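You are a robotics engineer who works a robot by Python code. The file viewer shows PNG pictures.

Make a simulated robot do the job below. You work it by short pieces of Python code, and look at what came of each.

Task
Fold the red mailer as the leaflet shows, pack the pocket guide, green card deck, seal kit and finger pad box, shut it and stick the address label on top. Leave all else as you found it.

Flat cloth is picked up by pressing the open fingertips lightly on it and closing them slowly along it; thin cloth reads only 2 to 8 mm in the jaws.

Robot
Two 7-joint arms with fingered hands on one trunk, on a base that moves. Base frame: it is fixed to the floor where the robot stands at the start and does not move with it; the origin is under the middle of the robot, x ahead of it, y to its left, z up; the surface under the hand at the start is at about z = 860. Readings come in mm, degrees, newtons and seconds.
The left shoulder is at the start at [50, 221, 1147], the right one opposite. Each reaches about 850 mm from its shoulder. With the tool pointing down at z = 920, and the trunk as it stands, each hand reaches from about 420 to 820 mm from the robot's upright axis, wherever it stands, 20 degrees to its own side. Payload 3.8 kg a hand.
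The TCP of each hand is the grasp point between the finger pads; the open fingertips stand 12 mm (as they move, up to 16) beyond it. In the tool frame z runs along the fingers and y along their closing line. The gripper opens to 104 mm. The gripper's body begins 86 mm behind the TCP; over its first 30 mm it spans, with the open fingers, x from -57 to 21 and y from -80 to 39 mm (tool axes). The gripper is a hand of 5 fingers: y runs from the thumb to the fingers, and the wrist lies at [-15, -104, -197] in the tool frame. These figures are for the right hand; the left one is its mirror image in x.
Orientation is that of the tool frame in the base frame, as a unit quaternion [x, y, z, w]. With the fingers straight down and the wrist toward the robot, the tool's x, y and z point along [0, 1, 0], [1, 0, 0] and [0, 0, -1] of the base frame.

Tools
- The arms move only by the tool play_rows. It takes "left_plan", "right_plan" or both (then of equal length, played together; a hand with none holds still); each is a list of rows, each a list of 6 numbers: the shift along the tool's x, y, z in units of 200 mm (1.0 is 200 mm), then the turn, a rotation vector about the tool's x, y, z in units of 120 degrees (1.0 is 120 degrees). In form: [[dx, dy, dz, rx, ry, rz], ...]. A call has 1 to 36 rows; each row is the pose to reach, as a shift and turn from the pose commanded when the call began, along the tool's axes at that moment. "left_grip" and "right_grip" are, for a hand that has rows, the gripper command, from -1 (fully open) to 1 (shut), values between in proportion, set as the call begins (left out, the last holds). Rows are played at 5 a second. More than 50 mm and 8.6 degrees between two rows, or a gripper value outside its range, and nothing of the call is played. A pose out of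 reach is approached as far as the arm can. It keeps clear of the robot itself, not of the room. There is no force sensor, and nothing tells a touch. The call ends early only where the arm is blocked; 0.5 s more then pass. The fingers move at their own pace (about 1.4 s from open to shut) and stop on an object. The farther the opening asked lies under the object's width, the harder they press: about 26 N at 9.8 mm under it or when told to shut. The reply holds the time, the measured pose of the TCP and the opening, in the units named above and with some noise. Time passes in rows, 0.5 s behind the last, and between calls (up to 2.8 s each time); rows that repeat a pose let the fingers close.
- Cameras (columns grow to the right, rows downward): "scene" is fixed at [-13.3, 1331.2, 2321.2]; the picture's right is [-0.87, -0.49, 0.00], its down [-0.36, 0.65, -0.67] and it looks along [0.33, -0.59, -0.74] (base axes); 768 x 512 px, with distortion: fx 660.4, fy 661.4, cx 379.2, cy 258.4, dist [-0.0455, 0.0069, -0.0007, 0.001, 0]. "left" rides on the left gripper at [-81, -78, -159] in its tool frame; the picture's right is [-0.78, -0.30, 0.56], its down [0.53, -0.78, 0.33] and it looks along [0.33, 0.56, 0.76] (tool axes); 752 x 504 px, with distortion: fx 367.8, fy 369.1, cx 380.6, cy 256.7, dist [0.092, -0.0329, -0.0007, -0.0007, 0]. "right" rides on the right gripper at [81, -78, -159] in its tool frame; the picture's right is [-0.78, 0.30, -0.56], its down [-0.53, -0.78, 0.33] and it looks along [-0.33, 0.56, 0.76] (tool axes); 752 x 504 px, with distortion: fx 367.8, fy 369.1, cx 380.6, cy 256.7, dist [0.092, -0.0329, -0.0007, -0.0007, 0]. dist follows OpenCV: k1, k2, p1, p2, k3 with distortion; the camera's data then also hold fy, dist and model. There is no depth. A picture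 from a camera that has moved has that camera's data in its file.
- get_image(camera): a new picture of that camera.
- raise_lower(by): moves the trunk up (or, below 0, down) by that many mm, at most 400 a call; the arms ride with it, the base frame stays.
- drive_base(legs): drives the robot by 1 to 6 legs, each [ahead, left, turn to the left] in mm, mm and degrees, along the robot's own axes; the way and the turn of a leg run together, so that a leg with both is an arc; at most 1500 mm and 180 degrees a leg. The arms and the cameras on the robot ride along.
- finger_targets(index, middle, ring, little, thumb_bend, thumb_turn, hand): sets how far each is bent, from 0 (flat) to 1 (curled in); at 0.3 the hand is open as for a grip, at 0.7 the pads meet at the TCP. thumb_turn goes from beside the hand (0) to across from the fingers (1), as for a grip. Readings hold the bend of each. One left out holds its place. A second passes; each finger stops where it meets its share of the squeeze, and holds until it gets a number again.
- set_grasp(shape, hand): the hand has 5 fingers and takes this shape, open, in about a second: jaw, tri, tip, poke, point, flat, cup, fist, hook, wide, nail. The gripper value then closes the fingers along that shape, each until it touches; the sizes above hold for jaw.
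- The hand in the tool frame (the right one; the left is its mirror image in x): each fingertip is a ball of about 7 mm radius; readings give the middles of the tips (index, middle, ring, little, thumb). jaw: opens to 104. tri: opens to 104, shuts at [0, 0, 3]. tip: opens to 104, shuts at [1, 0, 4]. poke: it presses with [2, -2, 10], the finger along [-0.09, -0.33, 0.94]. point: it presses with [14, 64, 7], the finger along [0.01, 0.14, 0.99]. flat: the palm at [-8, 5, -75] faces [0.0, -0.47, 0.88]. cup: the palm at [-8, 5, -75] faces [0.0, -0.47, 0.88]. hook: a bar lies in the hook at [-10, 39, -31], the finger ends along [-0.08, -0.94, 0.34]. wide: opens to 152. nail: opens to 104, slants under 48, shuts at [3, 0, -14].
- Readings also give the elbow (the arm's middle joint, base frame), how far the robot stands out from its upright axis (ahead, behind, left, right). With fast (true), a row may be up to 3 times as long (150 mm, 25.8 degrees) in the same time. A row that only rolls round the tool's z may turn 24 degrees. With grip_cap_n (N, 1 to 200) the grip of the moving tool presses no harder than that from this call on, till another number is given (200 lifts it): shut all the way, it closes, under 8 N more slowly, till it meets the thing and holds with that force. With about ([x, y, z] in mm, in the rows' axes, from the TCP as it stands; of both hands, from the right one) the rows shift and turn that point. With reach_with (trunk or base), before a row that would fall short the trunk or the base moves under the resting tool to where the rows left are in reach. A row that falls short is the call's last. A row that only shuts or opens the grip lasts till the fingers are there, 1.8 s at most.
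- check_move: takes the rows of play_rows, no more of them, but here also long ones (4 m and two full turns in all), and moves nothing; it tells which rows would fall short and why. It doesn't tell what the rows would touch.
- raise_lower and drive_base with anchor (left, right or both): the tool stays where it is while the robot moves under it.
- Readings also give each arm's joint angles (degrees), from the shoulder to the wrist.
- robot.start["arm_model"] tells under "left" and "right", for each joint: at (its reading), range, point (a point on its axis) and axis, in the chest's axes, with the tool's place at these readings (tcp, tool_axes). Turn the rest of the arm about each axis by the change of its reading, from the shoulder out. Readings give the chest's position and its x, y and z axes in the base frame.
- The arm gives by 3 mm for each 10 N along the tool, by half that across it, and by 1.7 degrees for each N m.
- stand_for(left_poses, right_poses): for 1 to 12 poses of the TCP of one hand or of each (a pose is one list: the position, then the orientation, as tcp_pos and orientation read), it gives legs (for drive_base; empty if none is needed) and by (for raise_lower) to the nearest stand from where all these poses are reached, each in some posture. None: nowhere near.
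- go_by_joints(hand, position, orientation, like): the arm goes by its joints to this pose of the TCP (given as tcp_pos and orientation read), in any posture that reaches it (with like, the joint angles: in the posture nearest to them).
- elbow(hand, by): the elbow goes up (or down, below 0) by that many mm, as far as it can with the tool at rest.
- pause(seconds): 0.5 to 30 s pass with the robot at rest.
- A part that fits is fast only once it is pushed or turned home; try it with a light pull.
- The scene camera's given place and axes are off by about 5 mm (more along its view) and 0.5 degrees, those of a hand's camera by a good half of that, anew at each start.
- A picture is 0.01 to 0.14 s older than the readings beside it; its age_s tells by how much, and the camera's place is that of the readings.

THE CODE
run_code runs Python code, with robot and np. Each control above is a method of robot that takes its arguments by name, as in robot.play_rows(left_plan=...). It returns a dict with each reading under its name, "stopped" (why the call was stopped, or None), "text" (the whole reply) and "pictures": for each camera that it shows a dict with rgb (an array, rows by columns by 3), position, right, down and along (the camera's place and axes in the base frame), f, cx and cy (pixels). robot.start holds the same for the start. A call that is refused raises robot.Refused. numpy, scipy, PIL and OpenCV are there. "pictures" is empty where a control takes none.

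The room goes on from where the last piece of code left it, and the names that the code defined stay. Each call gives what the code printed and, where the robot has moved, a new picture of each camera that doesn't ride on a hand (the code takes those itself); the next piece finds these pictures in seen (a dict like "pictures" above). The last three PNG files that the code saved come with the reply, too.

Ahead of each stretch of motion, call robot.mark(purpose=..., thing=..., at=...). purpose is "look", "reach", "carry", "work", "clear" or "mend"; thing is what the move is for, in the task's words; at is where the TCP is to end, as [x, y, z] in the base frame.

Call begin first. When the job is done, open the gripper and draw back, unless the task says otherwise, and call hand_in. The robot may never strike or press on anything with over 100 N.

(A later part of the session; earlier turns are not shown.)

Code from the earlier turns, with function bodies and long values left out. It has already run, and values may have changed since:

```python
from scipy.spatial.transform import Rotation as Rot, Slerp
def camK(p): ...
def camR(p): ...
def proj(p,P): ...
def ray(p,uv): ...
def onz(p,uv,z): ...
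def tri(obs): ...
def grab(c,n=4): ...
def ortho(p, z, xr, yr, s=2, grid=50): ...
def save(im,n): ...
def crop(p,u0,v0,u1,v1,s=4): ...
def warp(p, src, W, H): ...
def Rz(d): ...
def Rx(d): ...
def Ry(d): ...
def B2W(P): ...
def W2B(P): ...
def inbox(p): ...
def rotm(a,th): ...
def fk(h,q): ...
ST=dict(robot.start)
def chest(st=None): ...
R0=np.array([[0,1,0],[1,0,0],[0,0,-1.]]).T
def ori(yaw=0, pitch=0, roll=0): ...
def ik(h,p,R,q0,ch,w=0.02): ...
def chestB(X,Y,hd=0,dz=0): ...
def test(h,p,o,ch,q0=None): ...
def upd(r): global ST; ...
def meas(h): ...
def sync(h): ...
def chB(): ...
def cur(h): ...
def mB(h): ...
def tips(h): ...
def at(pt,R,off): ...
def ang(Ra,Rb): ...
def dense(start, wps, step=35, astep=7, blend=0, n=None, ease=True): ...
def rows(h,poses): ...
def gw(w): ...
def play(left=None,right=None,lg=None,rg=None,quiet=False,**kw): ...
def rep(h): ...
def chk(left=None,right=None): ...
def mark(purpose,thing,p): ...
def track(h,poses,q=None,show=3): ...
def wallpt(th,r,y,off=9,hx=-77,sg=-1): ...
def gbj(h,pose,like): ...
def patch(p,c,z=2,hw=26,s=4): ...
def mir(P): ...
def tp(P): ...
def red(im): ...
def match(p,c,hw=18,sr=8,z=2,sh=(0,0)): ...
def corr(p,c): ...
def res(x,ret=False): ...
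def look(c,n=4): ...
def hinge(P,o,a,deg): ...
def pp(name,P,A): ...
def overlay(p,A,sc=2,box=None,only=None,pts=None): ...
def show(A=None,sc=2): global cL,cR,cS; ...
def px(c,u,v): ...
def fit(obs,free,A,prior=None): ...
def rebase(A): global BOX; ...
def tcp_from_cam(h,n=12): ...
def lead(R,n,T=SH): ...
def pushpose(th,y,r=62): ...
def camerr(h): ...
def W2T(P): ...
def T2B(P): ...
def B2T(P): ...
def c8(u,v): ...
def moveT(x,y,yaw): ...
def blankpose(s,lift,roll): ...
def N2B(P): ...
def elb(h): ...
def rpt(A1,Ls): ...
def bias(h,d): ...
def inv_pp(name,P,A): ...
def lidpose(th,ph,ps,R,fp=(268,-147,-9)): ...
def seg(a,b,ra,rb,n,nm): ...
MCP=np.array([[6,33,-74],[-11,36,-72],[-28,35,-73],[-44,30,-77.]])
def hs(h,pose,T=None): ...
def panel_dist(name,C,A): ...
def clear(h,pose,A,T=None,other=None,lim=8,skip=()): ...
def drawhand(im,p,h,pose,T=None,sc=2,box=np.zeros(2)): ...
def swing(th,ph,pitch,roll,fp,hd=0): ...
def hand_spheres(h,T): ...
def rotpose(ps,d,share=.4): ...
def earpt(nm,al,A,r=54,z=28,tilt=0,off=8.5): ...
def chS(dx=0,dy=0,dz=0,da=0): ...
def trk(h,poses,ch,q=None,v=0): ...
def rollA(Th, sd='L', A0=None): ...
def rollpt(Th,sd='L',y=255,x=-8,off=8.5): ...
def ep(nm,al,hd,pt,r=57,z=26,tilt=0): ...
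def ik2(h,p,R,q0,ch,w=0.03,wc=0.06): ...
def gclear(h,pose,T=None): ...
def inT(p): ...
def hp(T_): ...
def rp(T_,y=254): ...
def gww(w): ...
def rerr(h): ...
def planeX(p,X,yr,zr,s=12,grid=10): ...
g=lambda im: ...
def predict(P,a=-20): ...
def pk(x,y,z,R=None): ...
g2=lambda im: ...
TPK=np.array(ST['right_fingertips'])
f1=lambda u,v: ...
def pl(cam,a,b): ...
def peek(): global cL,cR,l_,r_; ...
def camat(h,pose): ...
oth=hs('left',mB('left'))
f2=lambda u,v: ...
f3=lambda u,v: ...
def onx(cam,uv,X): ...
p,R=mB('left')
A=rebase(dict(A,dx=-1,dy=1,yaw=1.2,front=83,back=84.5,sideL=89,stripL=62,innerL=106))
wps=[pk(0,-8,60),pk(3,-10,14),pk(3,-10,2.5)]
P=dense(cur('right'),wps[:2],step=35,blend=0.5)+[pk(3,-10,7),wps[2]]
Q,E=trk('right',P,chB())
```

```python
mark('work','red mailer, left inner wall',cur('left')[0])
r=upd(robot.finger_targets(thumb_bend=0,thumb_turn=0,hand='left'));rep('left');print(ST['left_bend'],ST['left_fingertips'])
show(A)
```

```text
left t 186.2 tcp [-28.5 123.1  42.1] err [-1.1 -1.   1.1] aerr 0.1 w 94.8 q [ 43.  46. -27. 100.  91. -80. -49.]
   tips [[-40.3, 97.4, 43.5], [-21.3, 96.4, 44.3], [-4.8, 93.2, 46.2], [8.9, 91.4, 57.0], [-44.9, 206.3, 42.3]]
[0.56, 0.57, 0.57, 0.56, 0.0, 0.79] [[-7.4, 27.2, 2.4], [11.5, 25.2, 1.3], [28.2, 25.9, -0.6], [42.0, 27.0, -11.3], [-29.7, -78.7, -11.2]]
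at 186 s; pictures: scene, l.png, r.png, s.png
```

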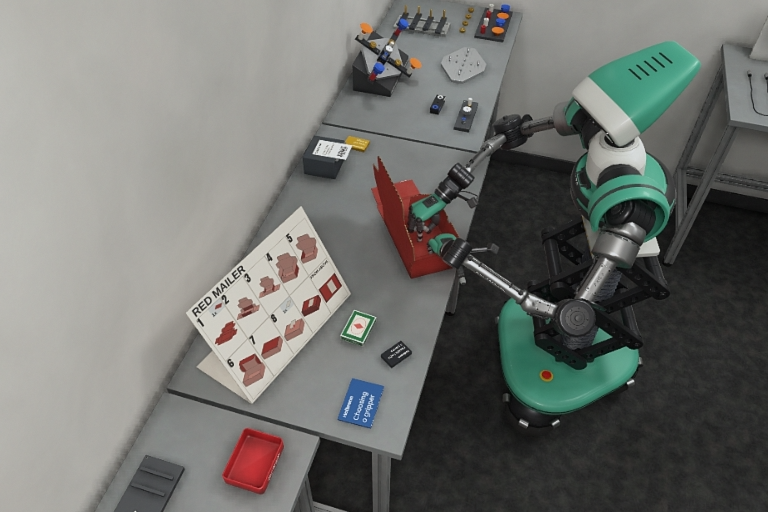

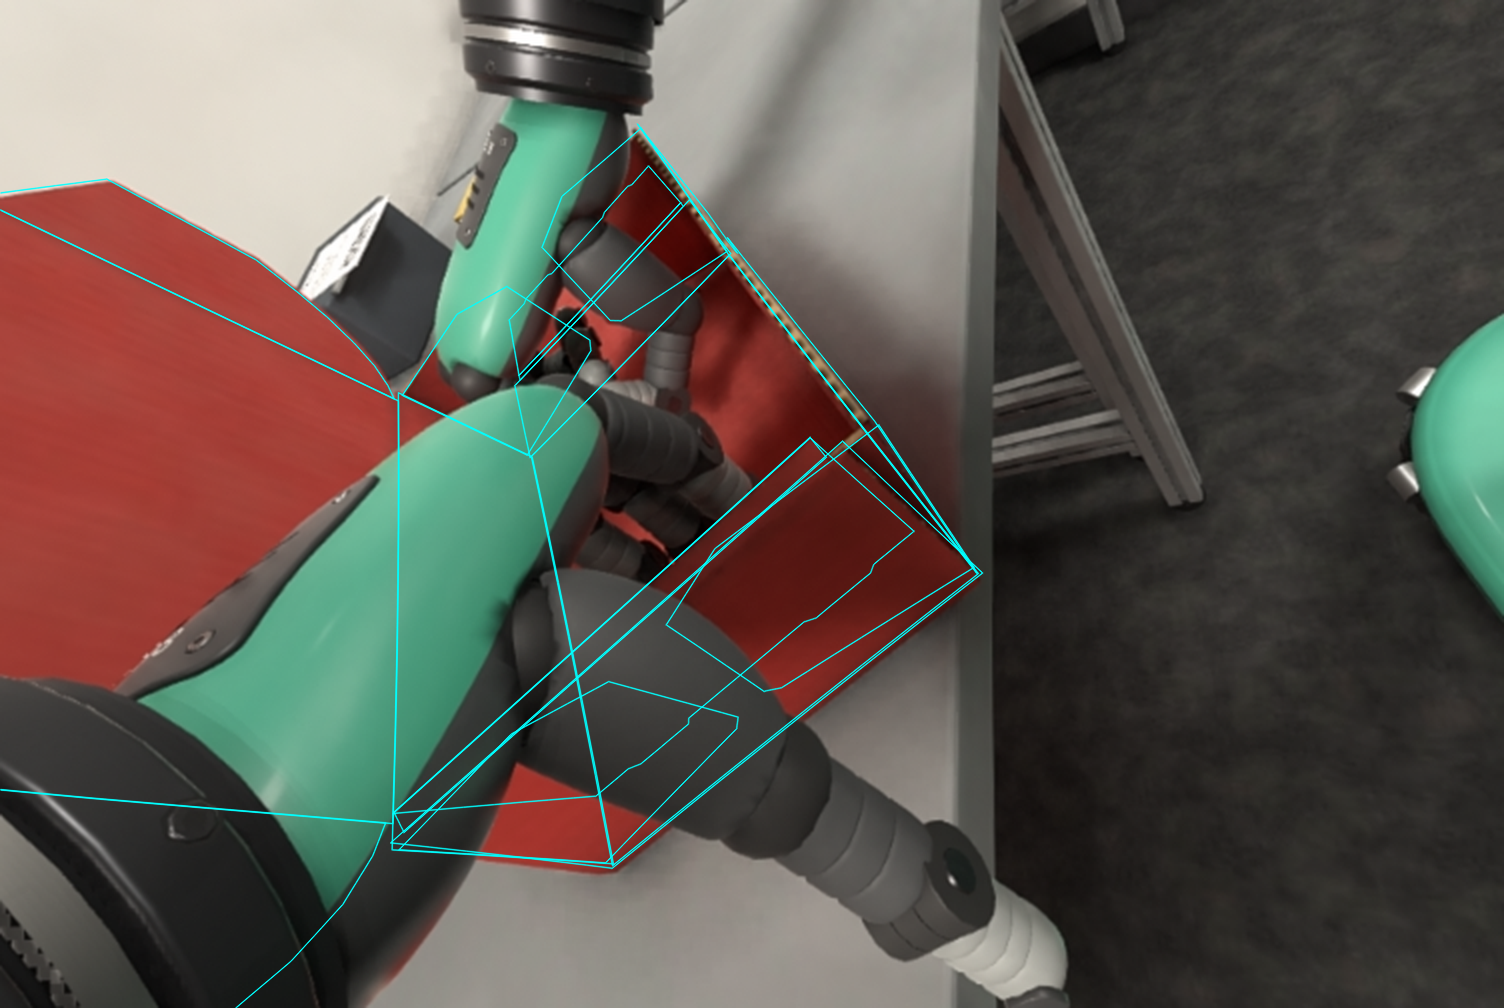

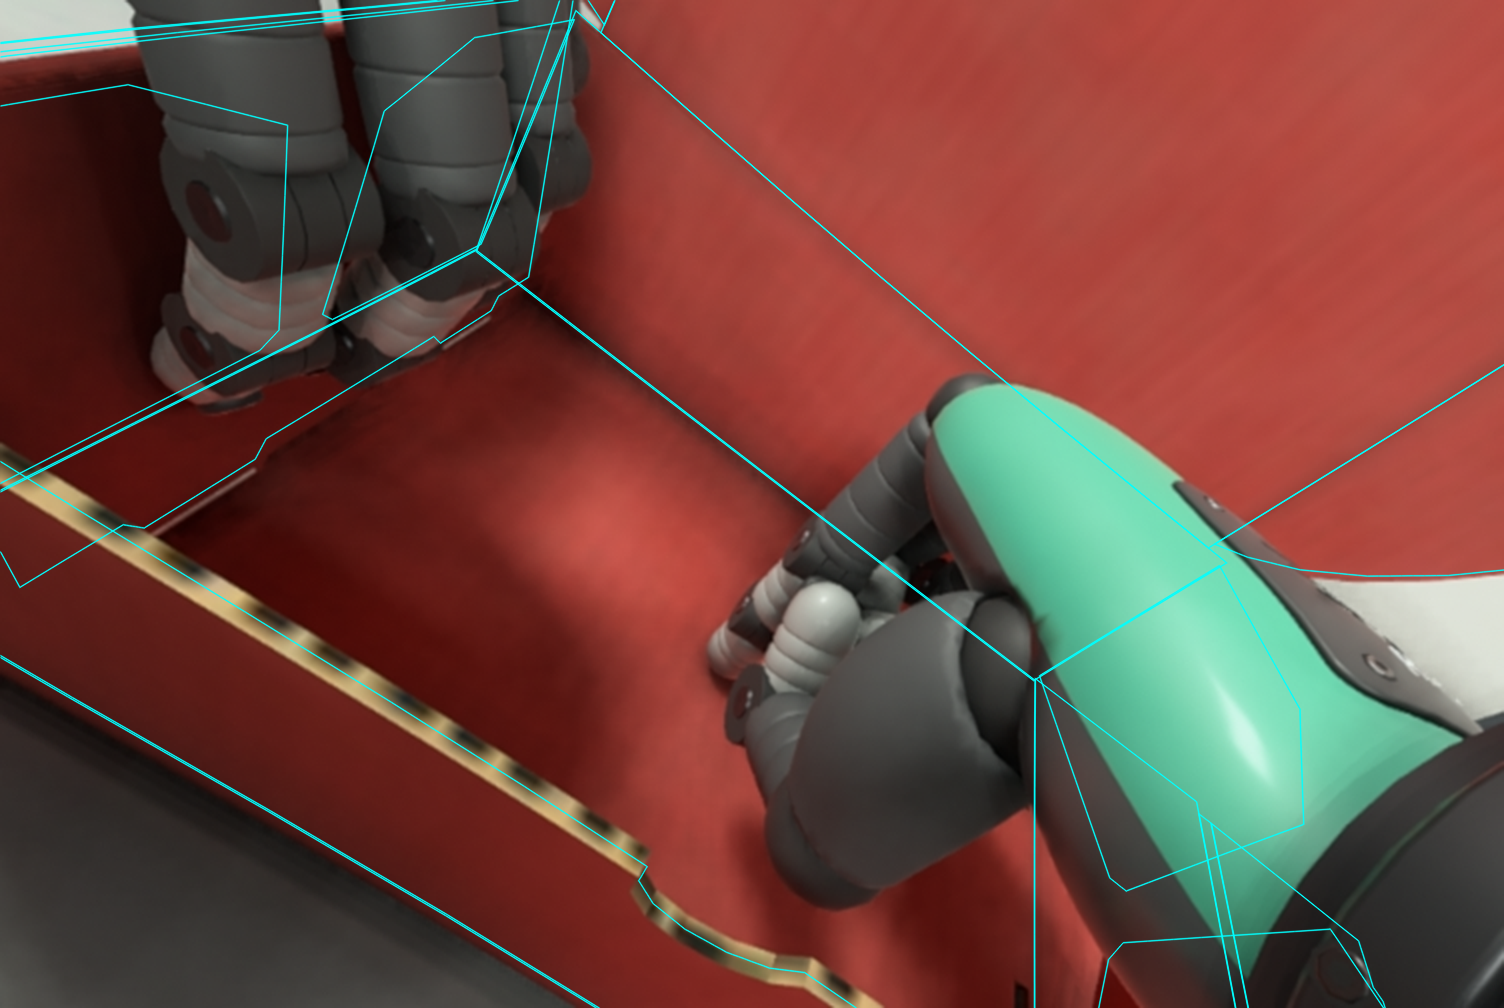

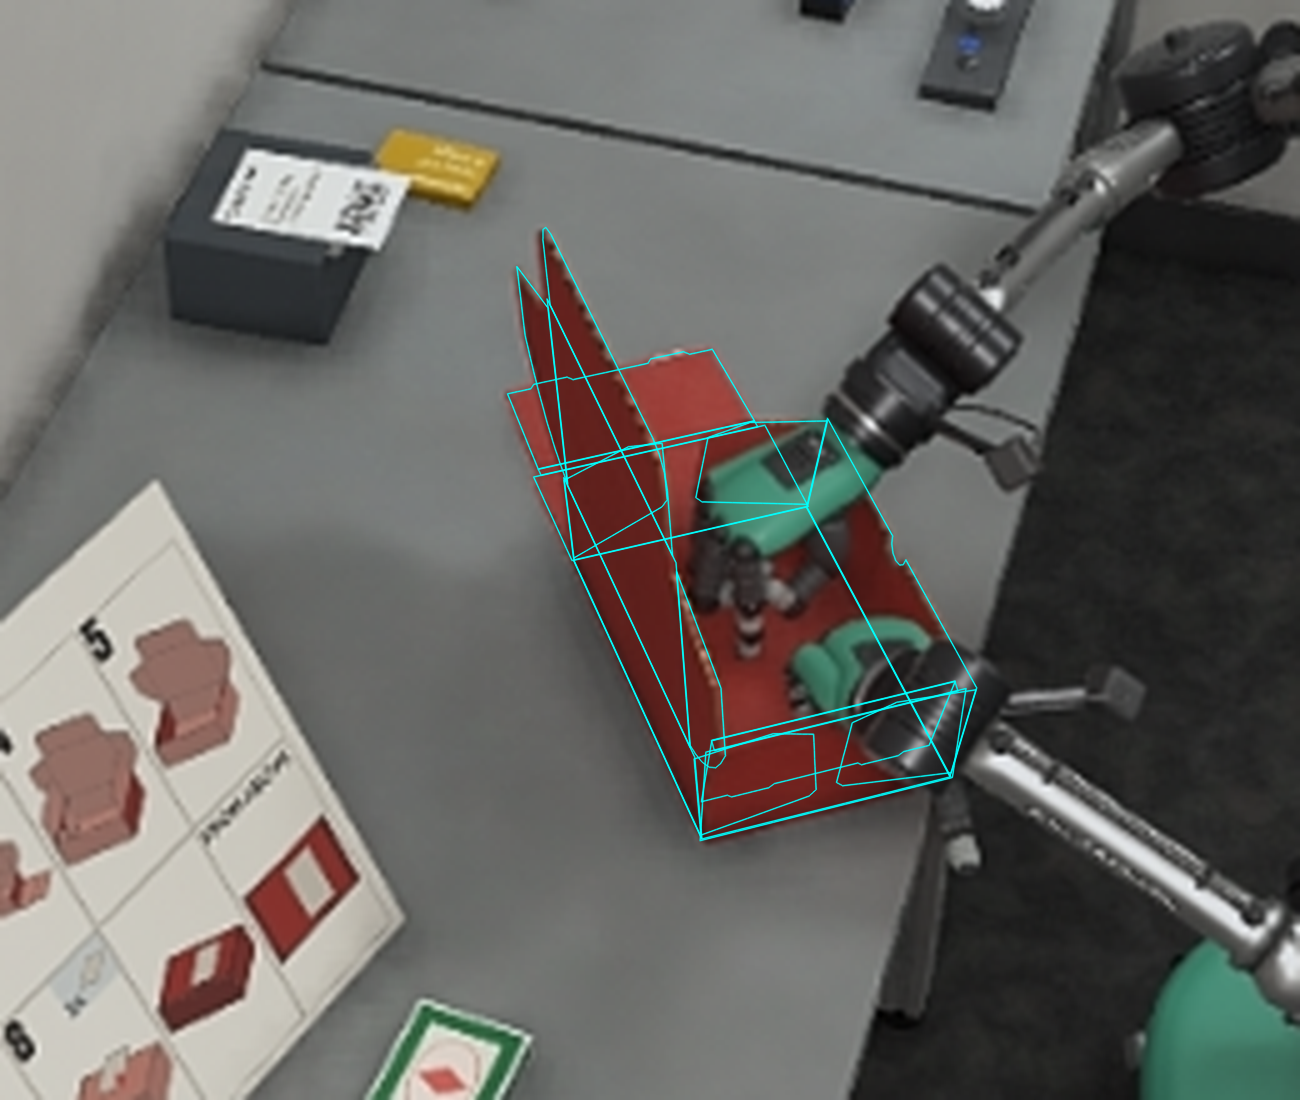

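```python
PPL=np.array([8,5,-75.])
P1=at([-22,86,43],ori(-90,22),[11.5,25.5,1.3])
P=dense(cur('left'),[P1],step=15,astep=5)
Q,E=trk('left',P,chB());print(E.max(),Q[-1].round(),P1[0])
mark('work','red mailer, left inner wall',P1[0])
r=play(left=P);print(ST['left_bend'],ST['left_fingertips'])
r=upd(robot.finger_targets(index=.68,middle=.68,ring=.68,little=.68,hand='left'));rep('left');print(ST['left_bend'],ST['left_fingertips'])
show(A)
```

```text
0.001421720366980049 [ 28.  47. -17. 105.  96. -65. -50.] [-33.5  110.13  34.65]
left t 187.7 tcp [-34.1 110.3  35.2] err [-0.6  0.2  0.5] aerr 0.2 w 99.3 q [ 28.  48. -18. 105.  97. -64. -50.]
   tips [[-39.8, 85.4, 41.0], [-22.7, 83.9, 41.1], [-7.0, 86.9, 45.1], [7.9, 89.6, 55.9], [-85.6, 188.2, 23.9]]
[0.56, 0.56, 0.56, 0.56, 0.0, 0.68] [[-5.7, 25.2, 4.0], [11.4, 26.7, 4.5], [27.1, 25.4, -0.3], [42.0, 27.0, -11.3], [-51.6, -76.4, -19.0]]
left t 189.0 tcp [-34.1 109.   36.5] err [-0.6 -1.1  1.8] aerr 0.5 w 94.5 q [ 28.  48. -18. 105.  97. -64. -50.]
   tips [[-41.5, 94.5, 37.4], [-22.9, 96.7, 36.8], [-5.9, 99.1, 40.0], [9.2, 104.2, 51.3], [-94.4, 189.0, 30.3]]
[0.63, 0.67, 0.67, 0.7, 0.0, 0.61] [[-7.3, 13.8, 4.7], [11.3, 11.5, 4.4], [28.2, 10.4, 0.4], [43.3, 10.0, -12.0], [-60.6, -76.1, -24.5]]
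at 189 s; pictures: scene, l.png, r.png, s.png
```

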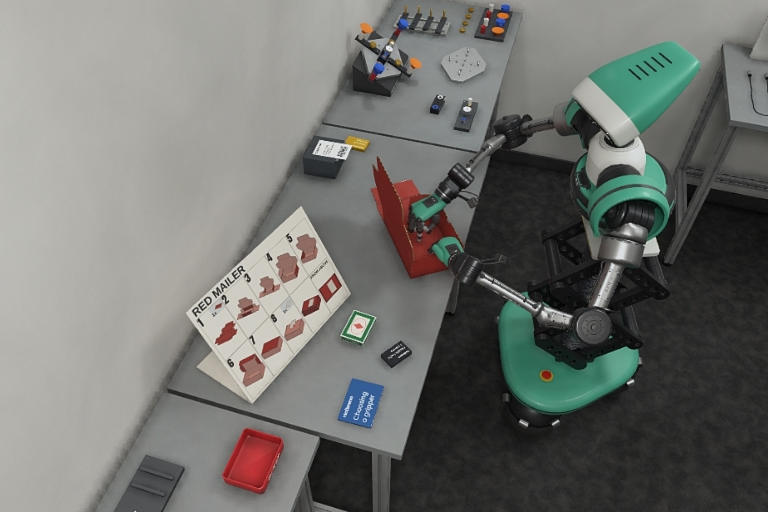

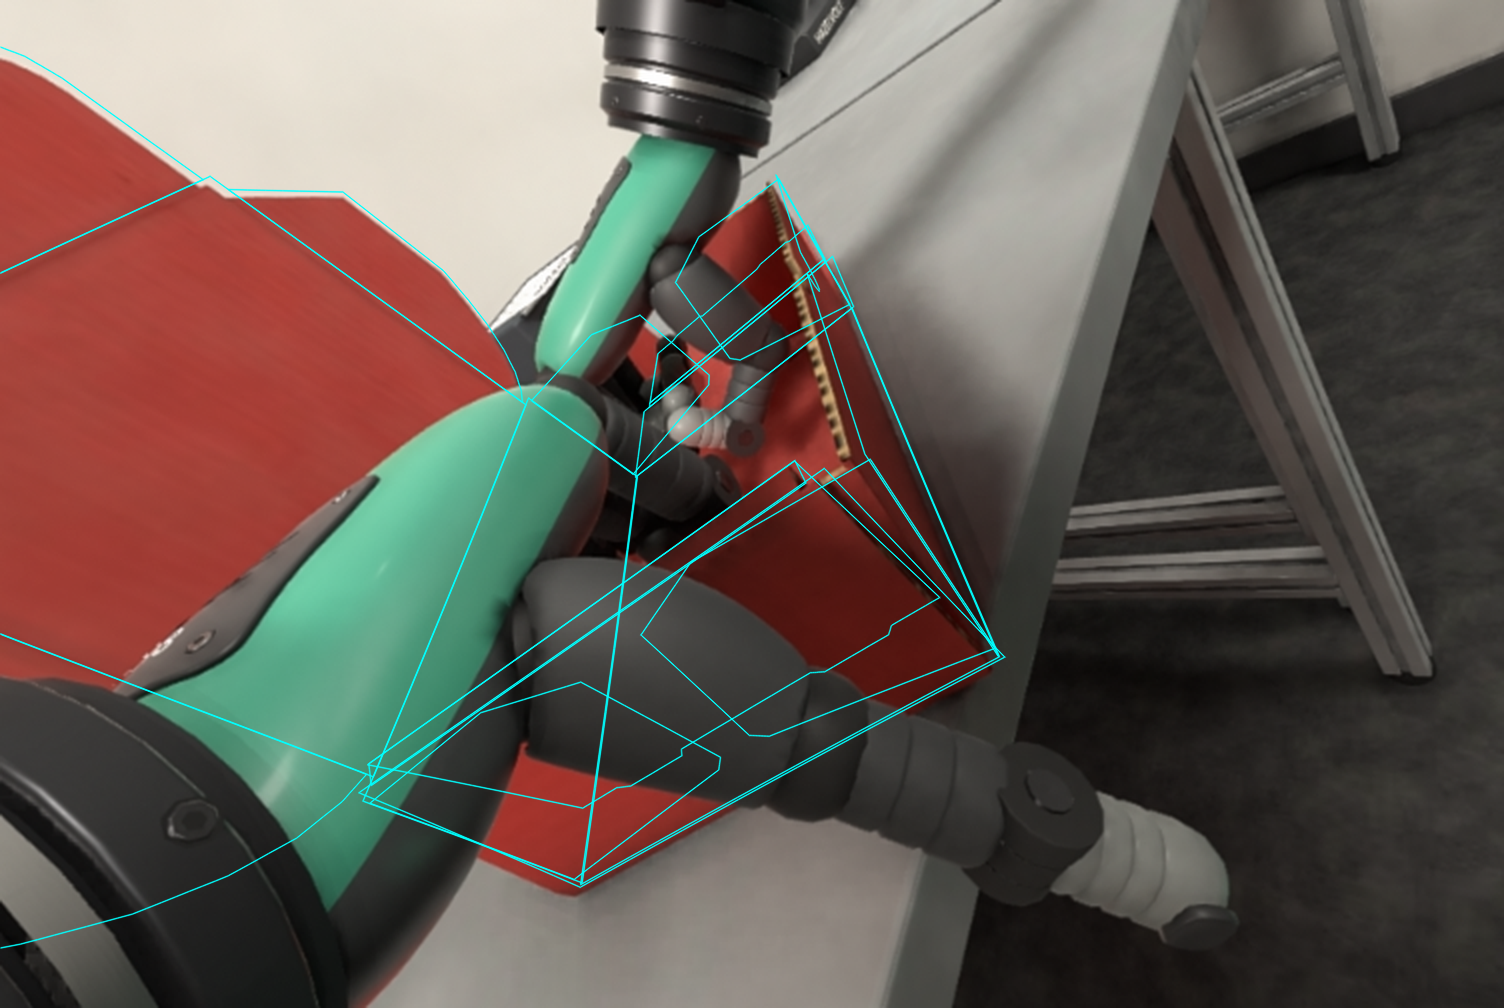

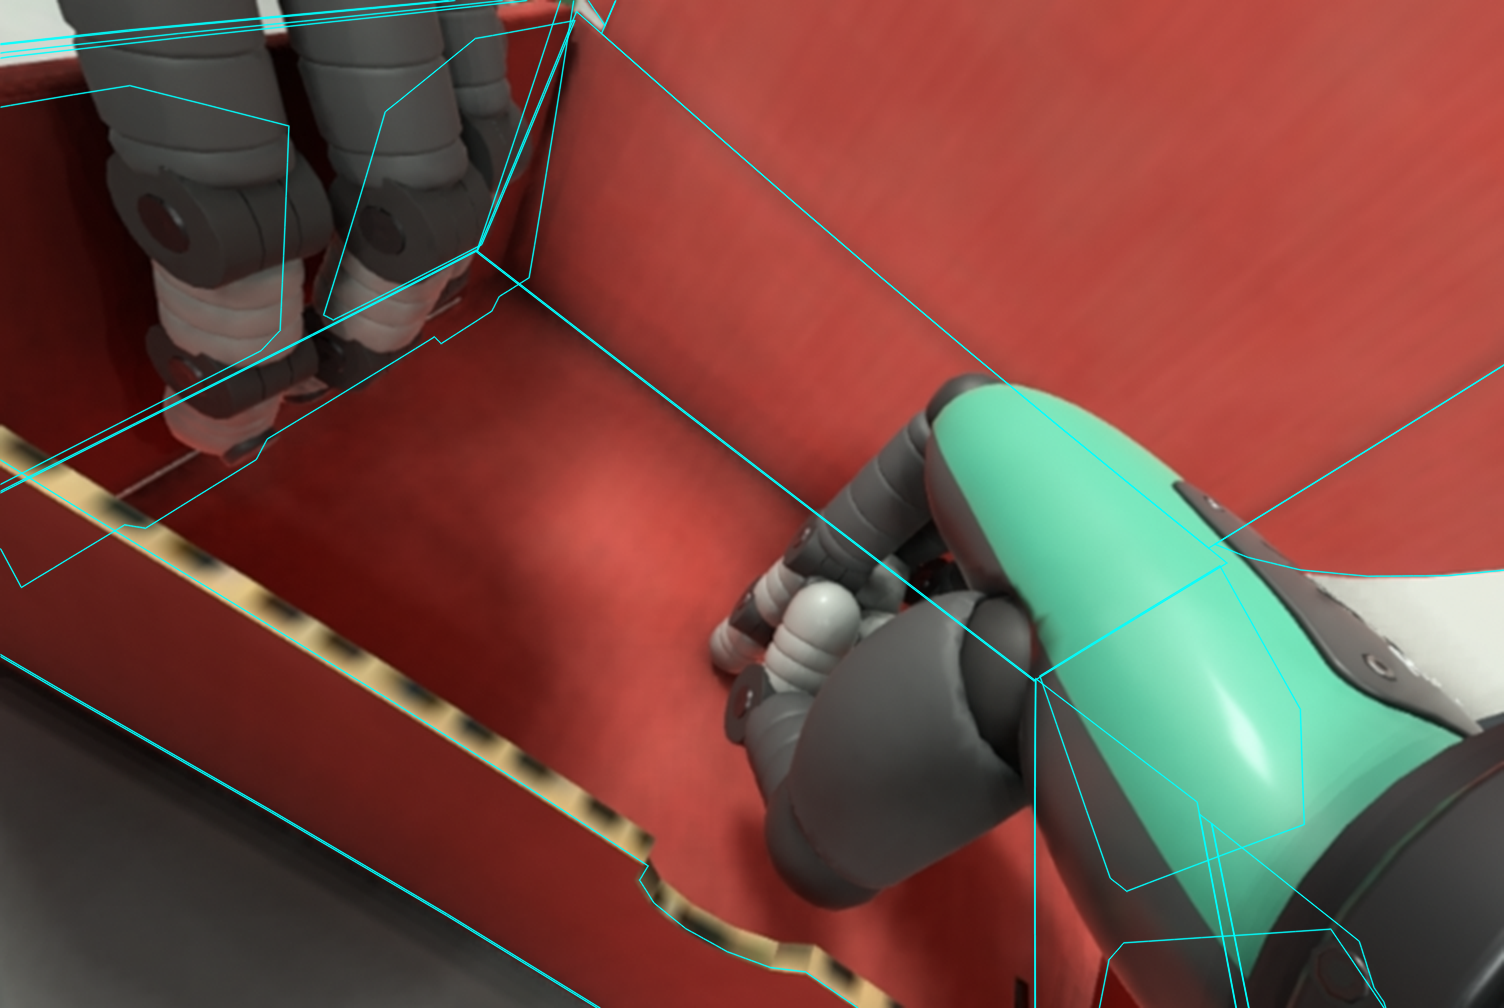

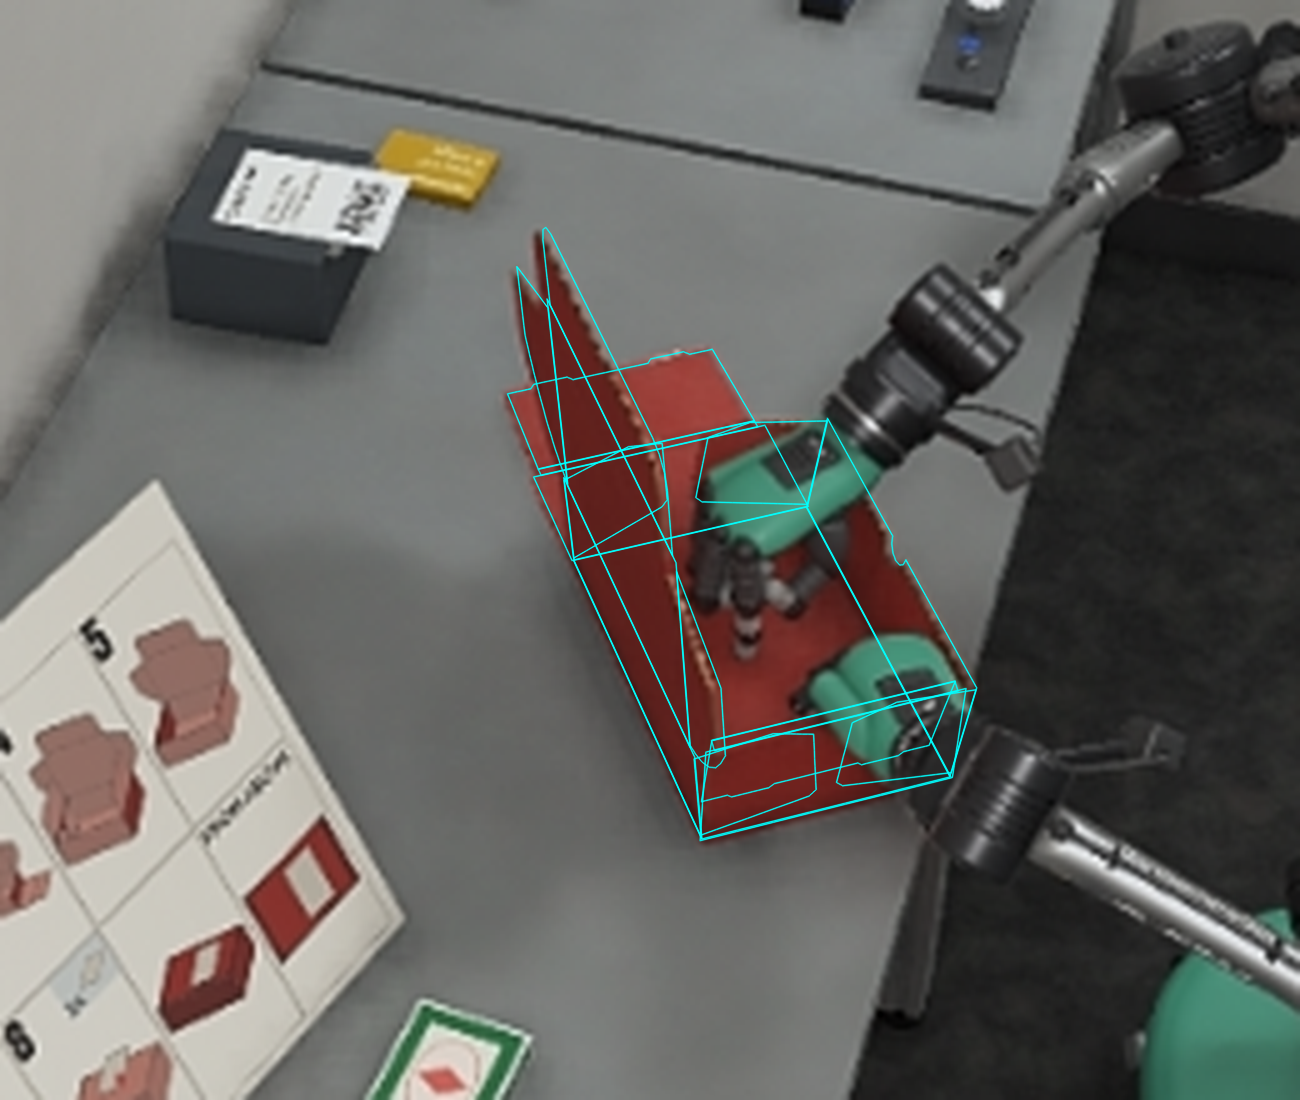

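```python
P2=at([-17,123,92],ori(-90,29),PPL)
P=dense(cur('left'),[P2],step=10,astep=4)
Q,E=trk('left',P,chB());print(E.max(),Q[-1].round(),P2[0])
mark('work','red mailer, left inner wall',P2[0])
r=play(left=P);print(ST['left_bend'],ST['left_fingertips'])
r=upd(robot.finger_targets(index=.82,middle=.82,ring=.82,little=.76,hand='left'));rep('left');print(ST['left_bend'],ST['left_fingertips'])
show(A)
```

```text
0.0008147527953046983 [ 27.  43. -18. 101. 100. -61. -58.] [-25.    91.01  23.98]
left t 190.4 tcp [-25.7  89.6  26.5] err [-0.7 -1.4  2.5] aerr 0.2 w 100.6 q [ 26.  44. -18. 101. 100. -61. -57.]
   tips [[-32.3, 78.5, 28.2], [-14.6, 78.9, 28.1], [2.1, 80.6, 31.5], [16.3, 85.6, 42.5], [-104.1, 168.4, 24.4]]
[0.68, 0.68, 0.68, 0.68, 0.0, 0.44] [[-6.6, 10.5, 3.9], [11.1, 10.2, 3.8], [27.8, 10.4, 0.0], [42.0, 11.4, -12.0], [-78.2, -70.1, -36.5]]
left t 191.7 tcp [-25.2  89.6  26. ] err [-0.2 -1.4  2. ] aerr 0.3 w 99.8 q [ 26.  43. -18. 101. 100. -61. -57.]
   tips [[-30.1, 97.3, 26.7], [-16.3, 101.1, 28.8], [-0.8, 103.4, 32.4], [11.4, 99.7, 42.2], [-117.3, 170.9, 40.3]]
[0.75, 0.77, 0.77, 0.75, 0.03, 0.3] [[-4.9, -6.4, -4.4], [8.9, -8.7, -8.1], [24.4, -8.9, -12.4], [36.5, -0.8, -19.1], [-92.0, -64.3, -52.1]]
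at 192 s; pictures: scene, l.png, r.png, s.png
```

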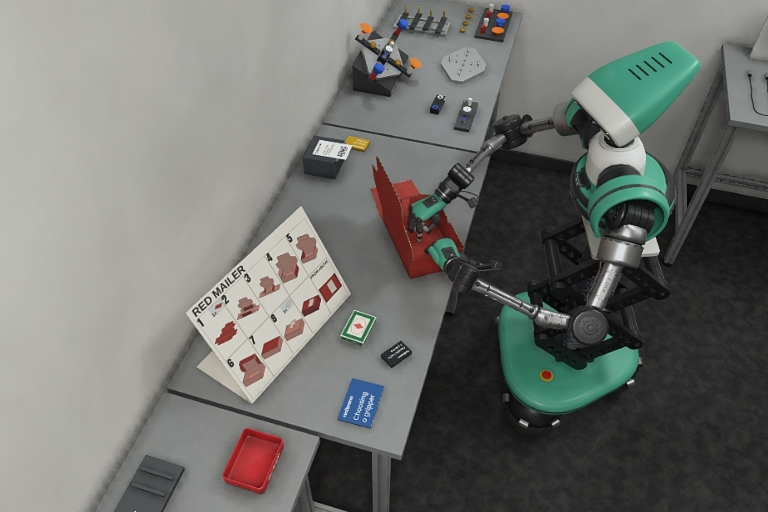

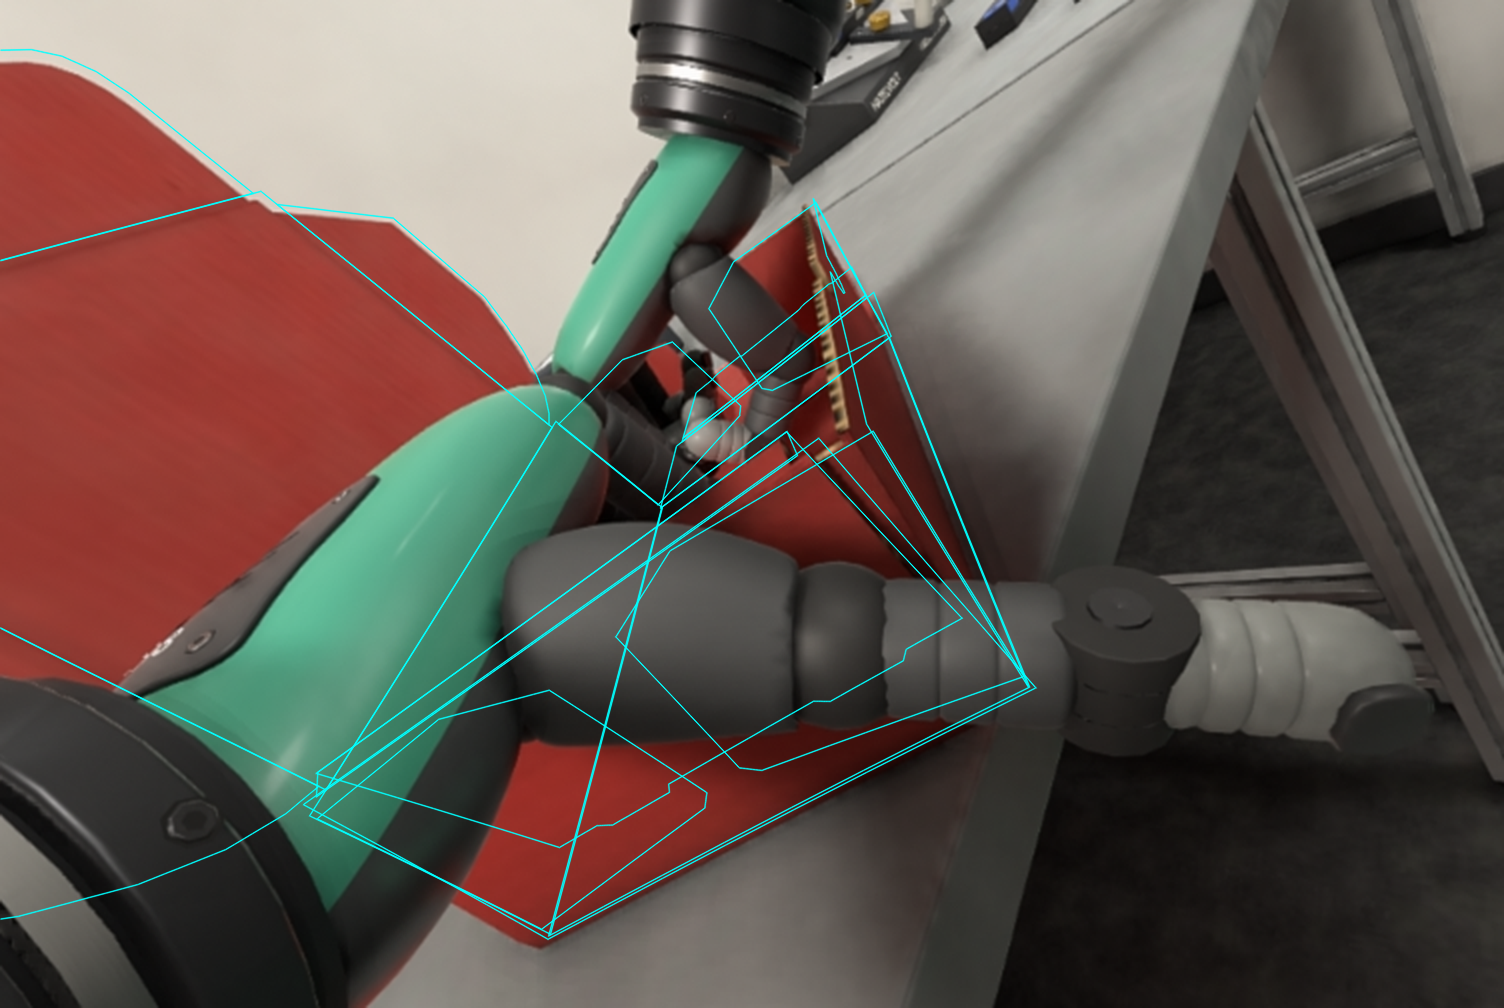

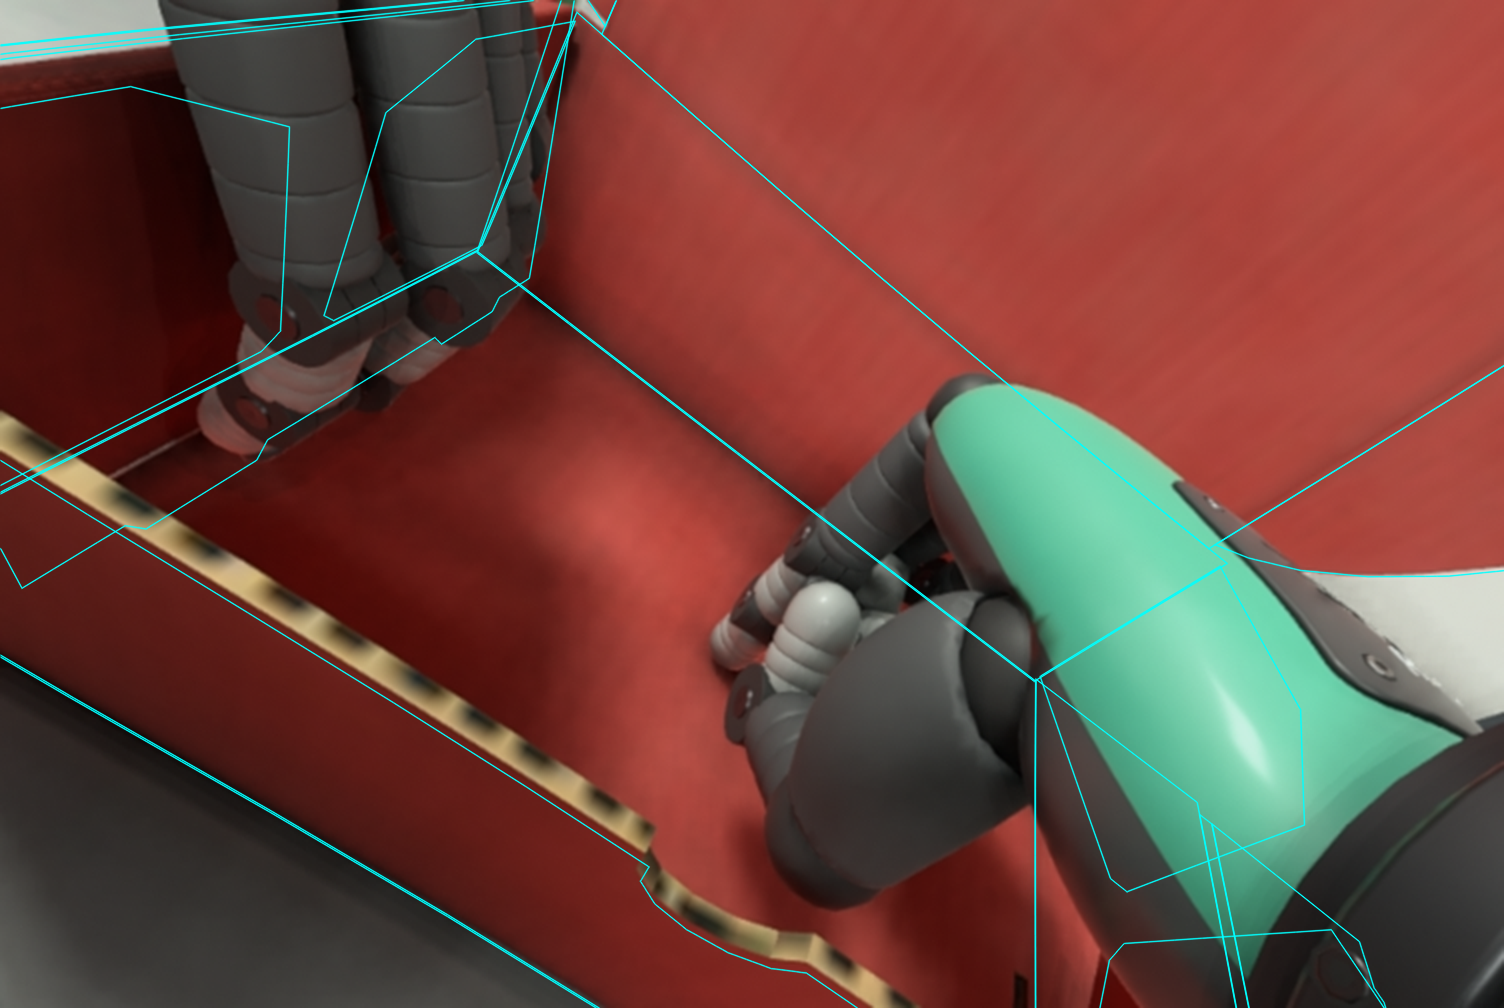

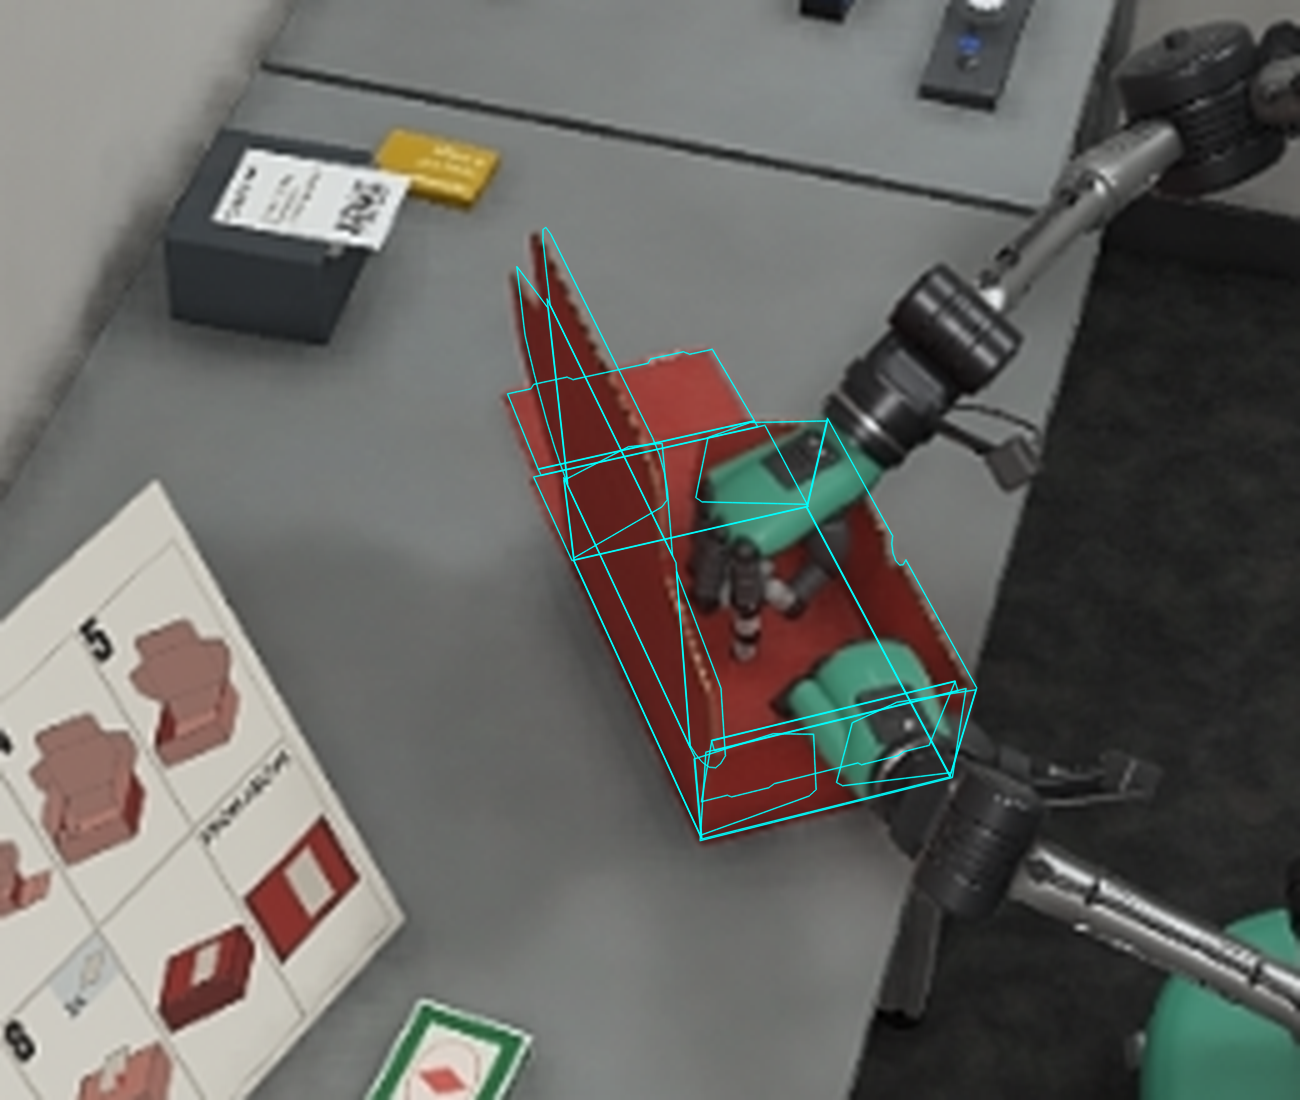

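```python
P3=at([-17,125,70],ori(-90,29),PPL)
P=dense(cur('left'),[P3],step=5)
mark('work','red mailer, left strip',P3[0])
r=play(left=P);print(ST['left_bend'],ST['left_fingertips']);rep('right')
cL=look('left',8);cR=look('right',10);l_,r_=inbox(cL),inbox(cR)
save(overlay(cL,A,2),'l');save(g2(crop(cR,0,0,320,300,4)),'c');save(g(crop(cL,360,160,460,240,11)),'d')
```

```text
left t 193.4 tcp [-28.1  91.1   8.7] err [-3.1 -1.9  6.7] aerr 0.4 w 109.3 q [ 25.  43. -18. 100. 100. -60. -60.]
   tips [[-32.9, 105.0, 13.5], [-18.0, 108.7, 18.1], [-3.2, 106.8, 14.3], [10.8, 102.8, 26.0], [-130.5, 174.1, 45.8]]
[0.79, 0.8, 0.78, 0.76, 0.0, 0.15] [[-4.8, -9.8, -10.9], [10.1, -10.9, -16.7], [24.9, -11.2, -12.4], [38.9, -2.1, -20.6], [-102.4, -54.2, -73.0]]
right t 193.4 tcp [  1.5 -12.2  10.6] err [0.8 1.3 4.3] aerr 0.4 w 0.4 q [ 61.  25. -64.  98.  32. -55.  40.]
   tips [[5.6, -8.9, 7.9], [-11.5, -28.2, 54.3], [-13.9, -44.5, 59.9], [-14.0, -58.3, 63.5], [-12.6, -11.9, 50.1]]
at 193 s; pictures: scene, l.png, c.png, d.png
```

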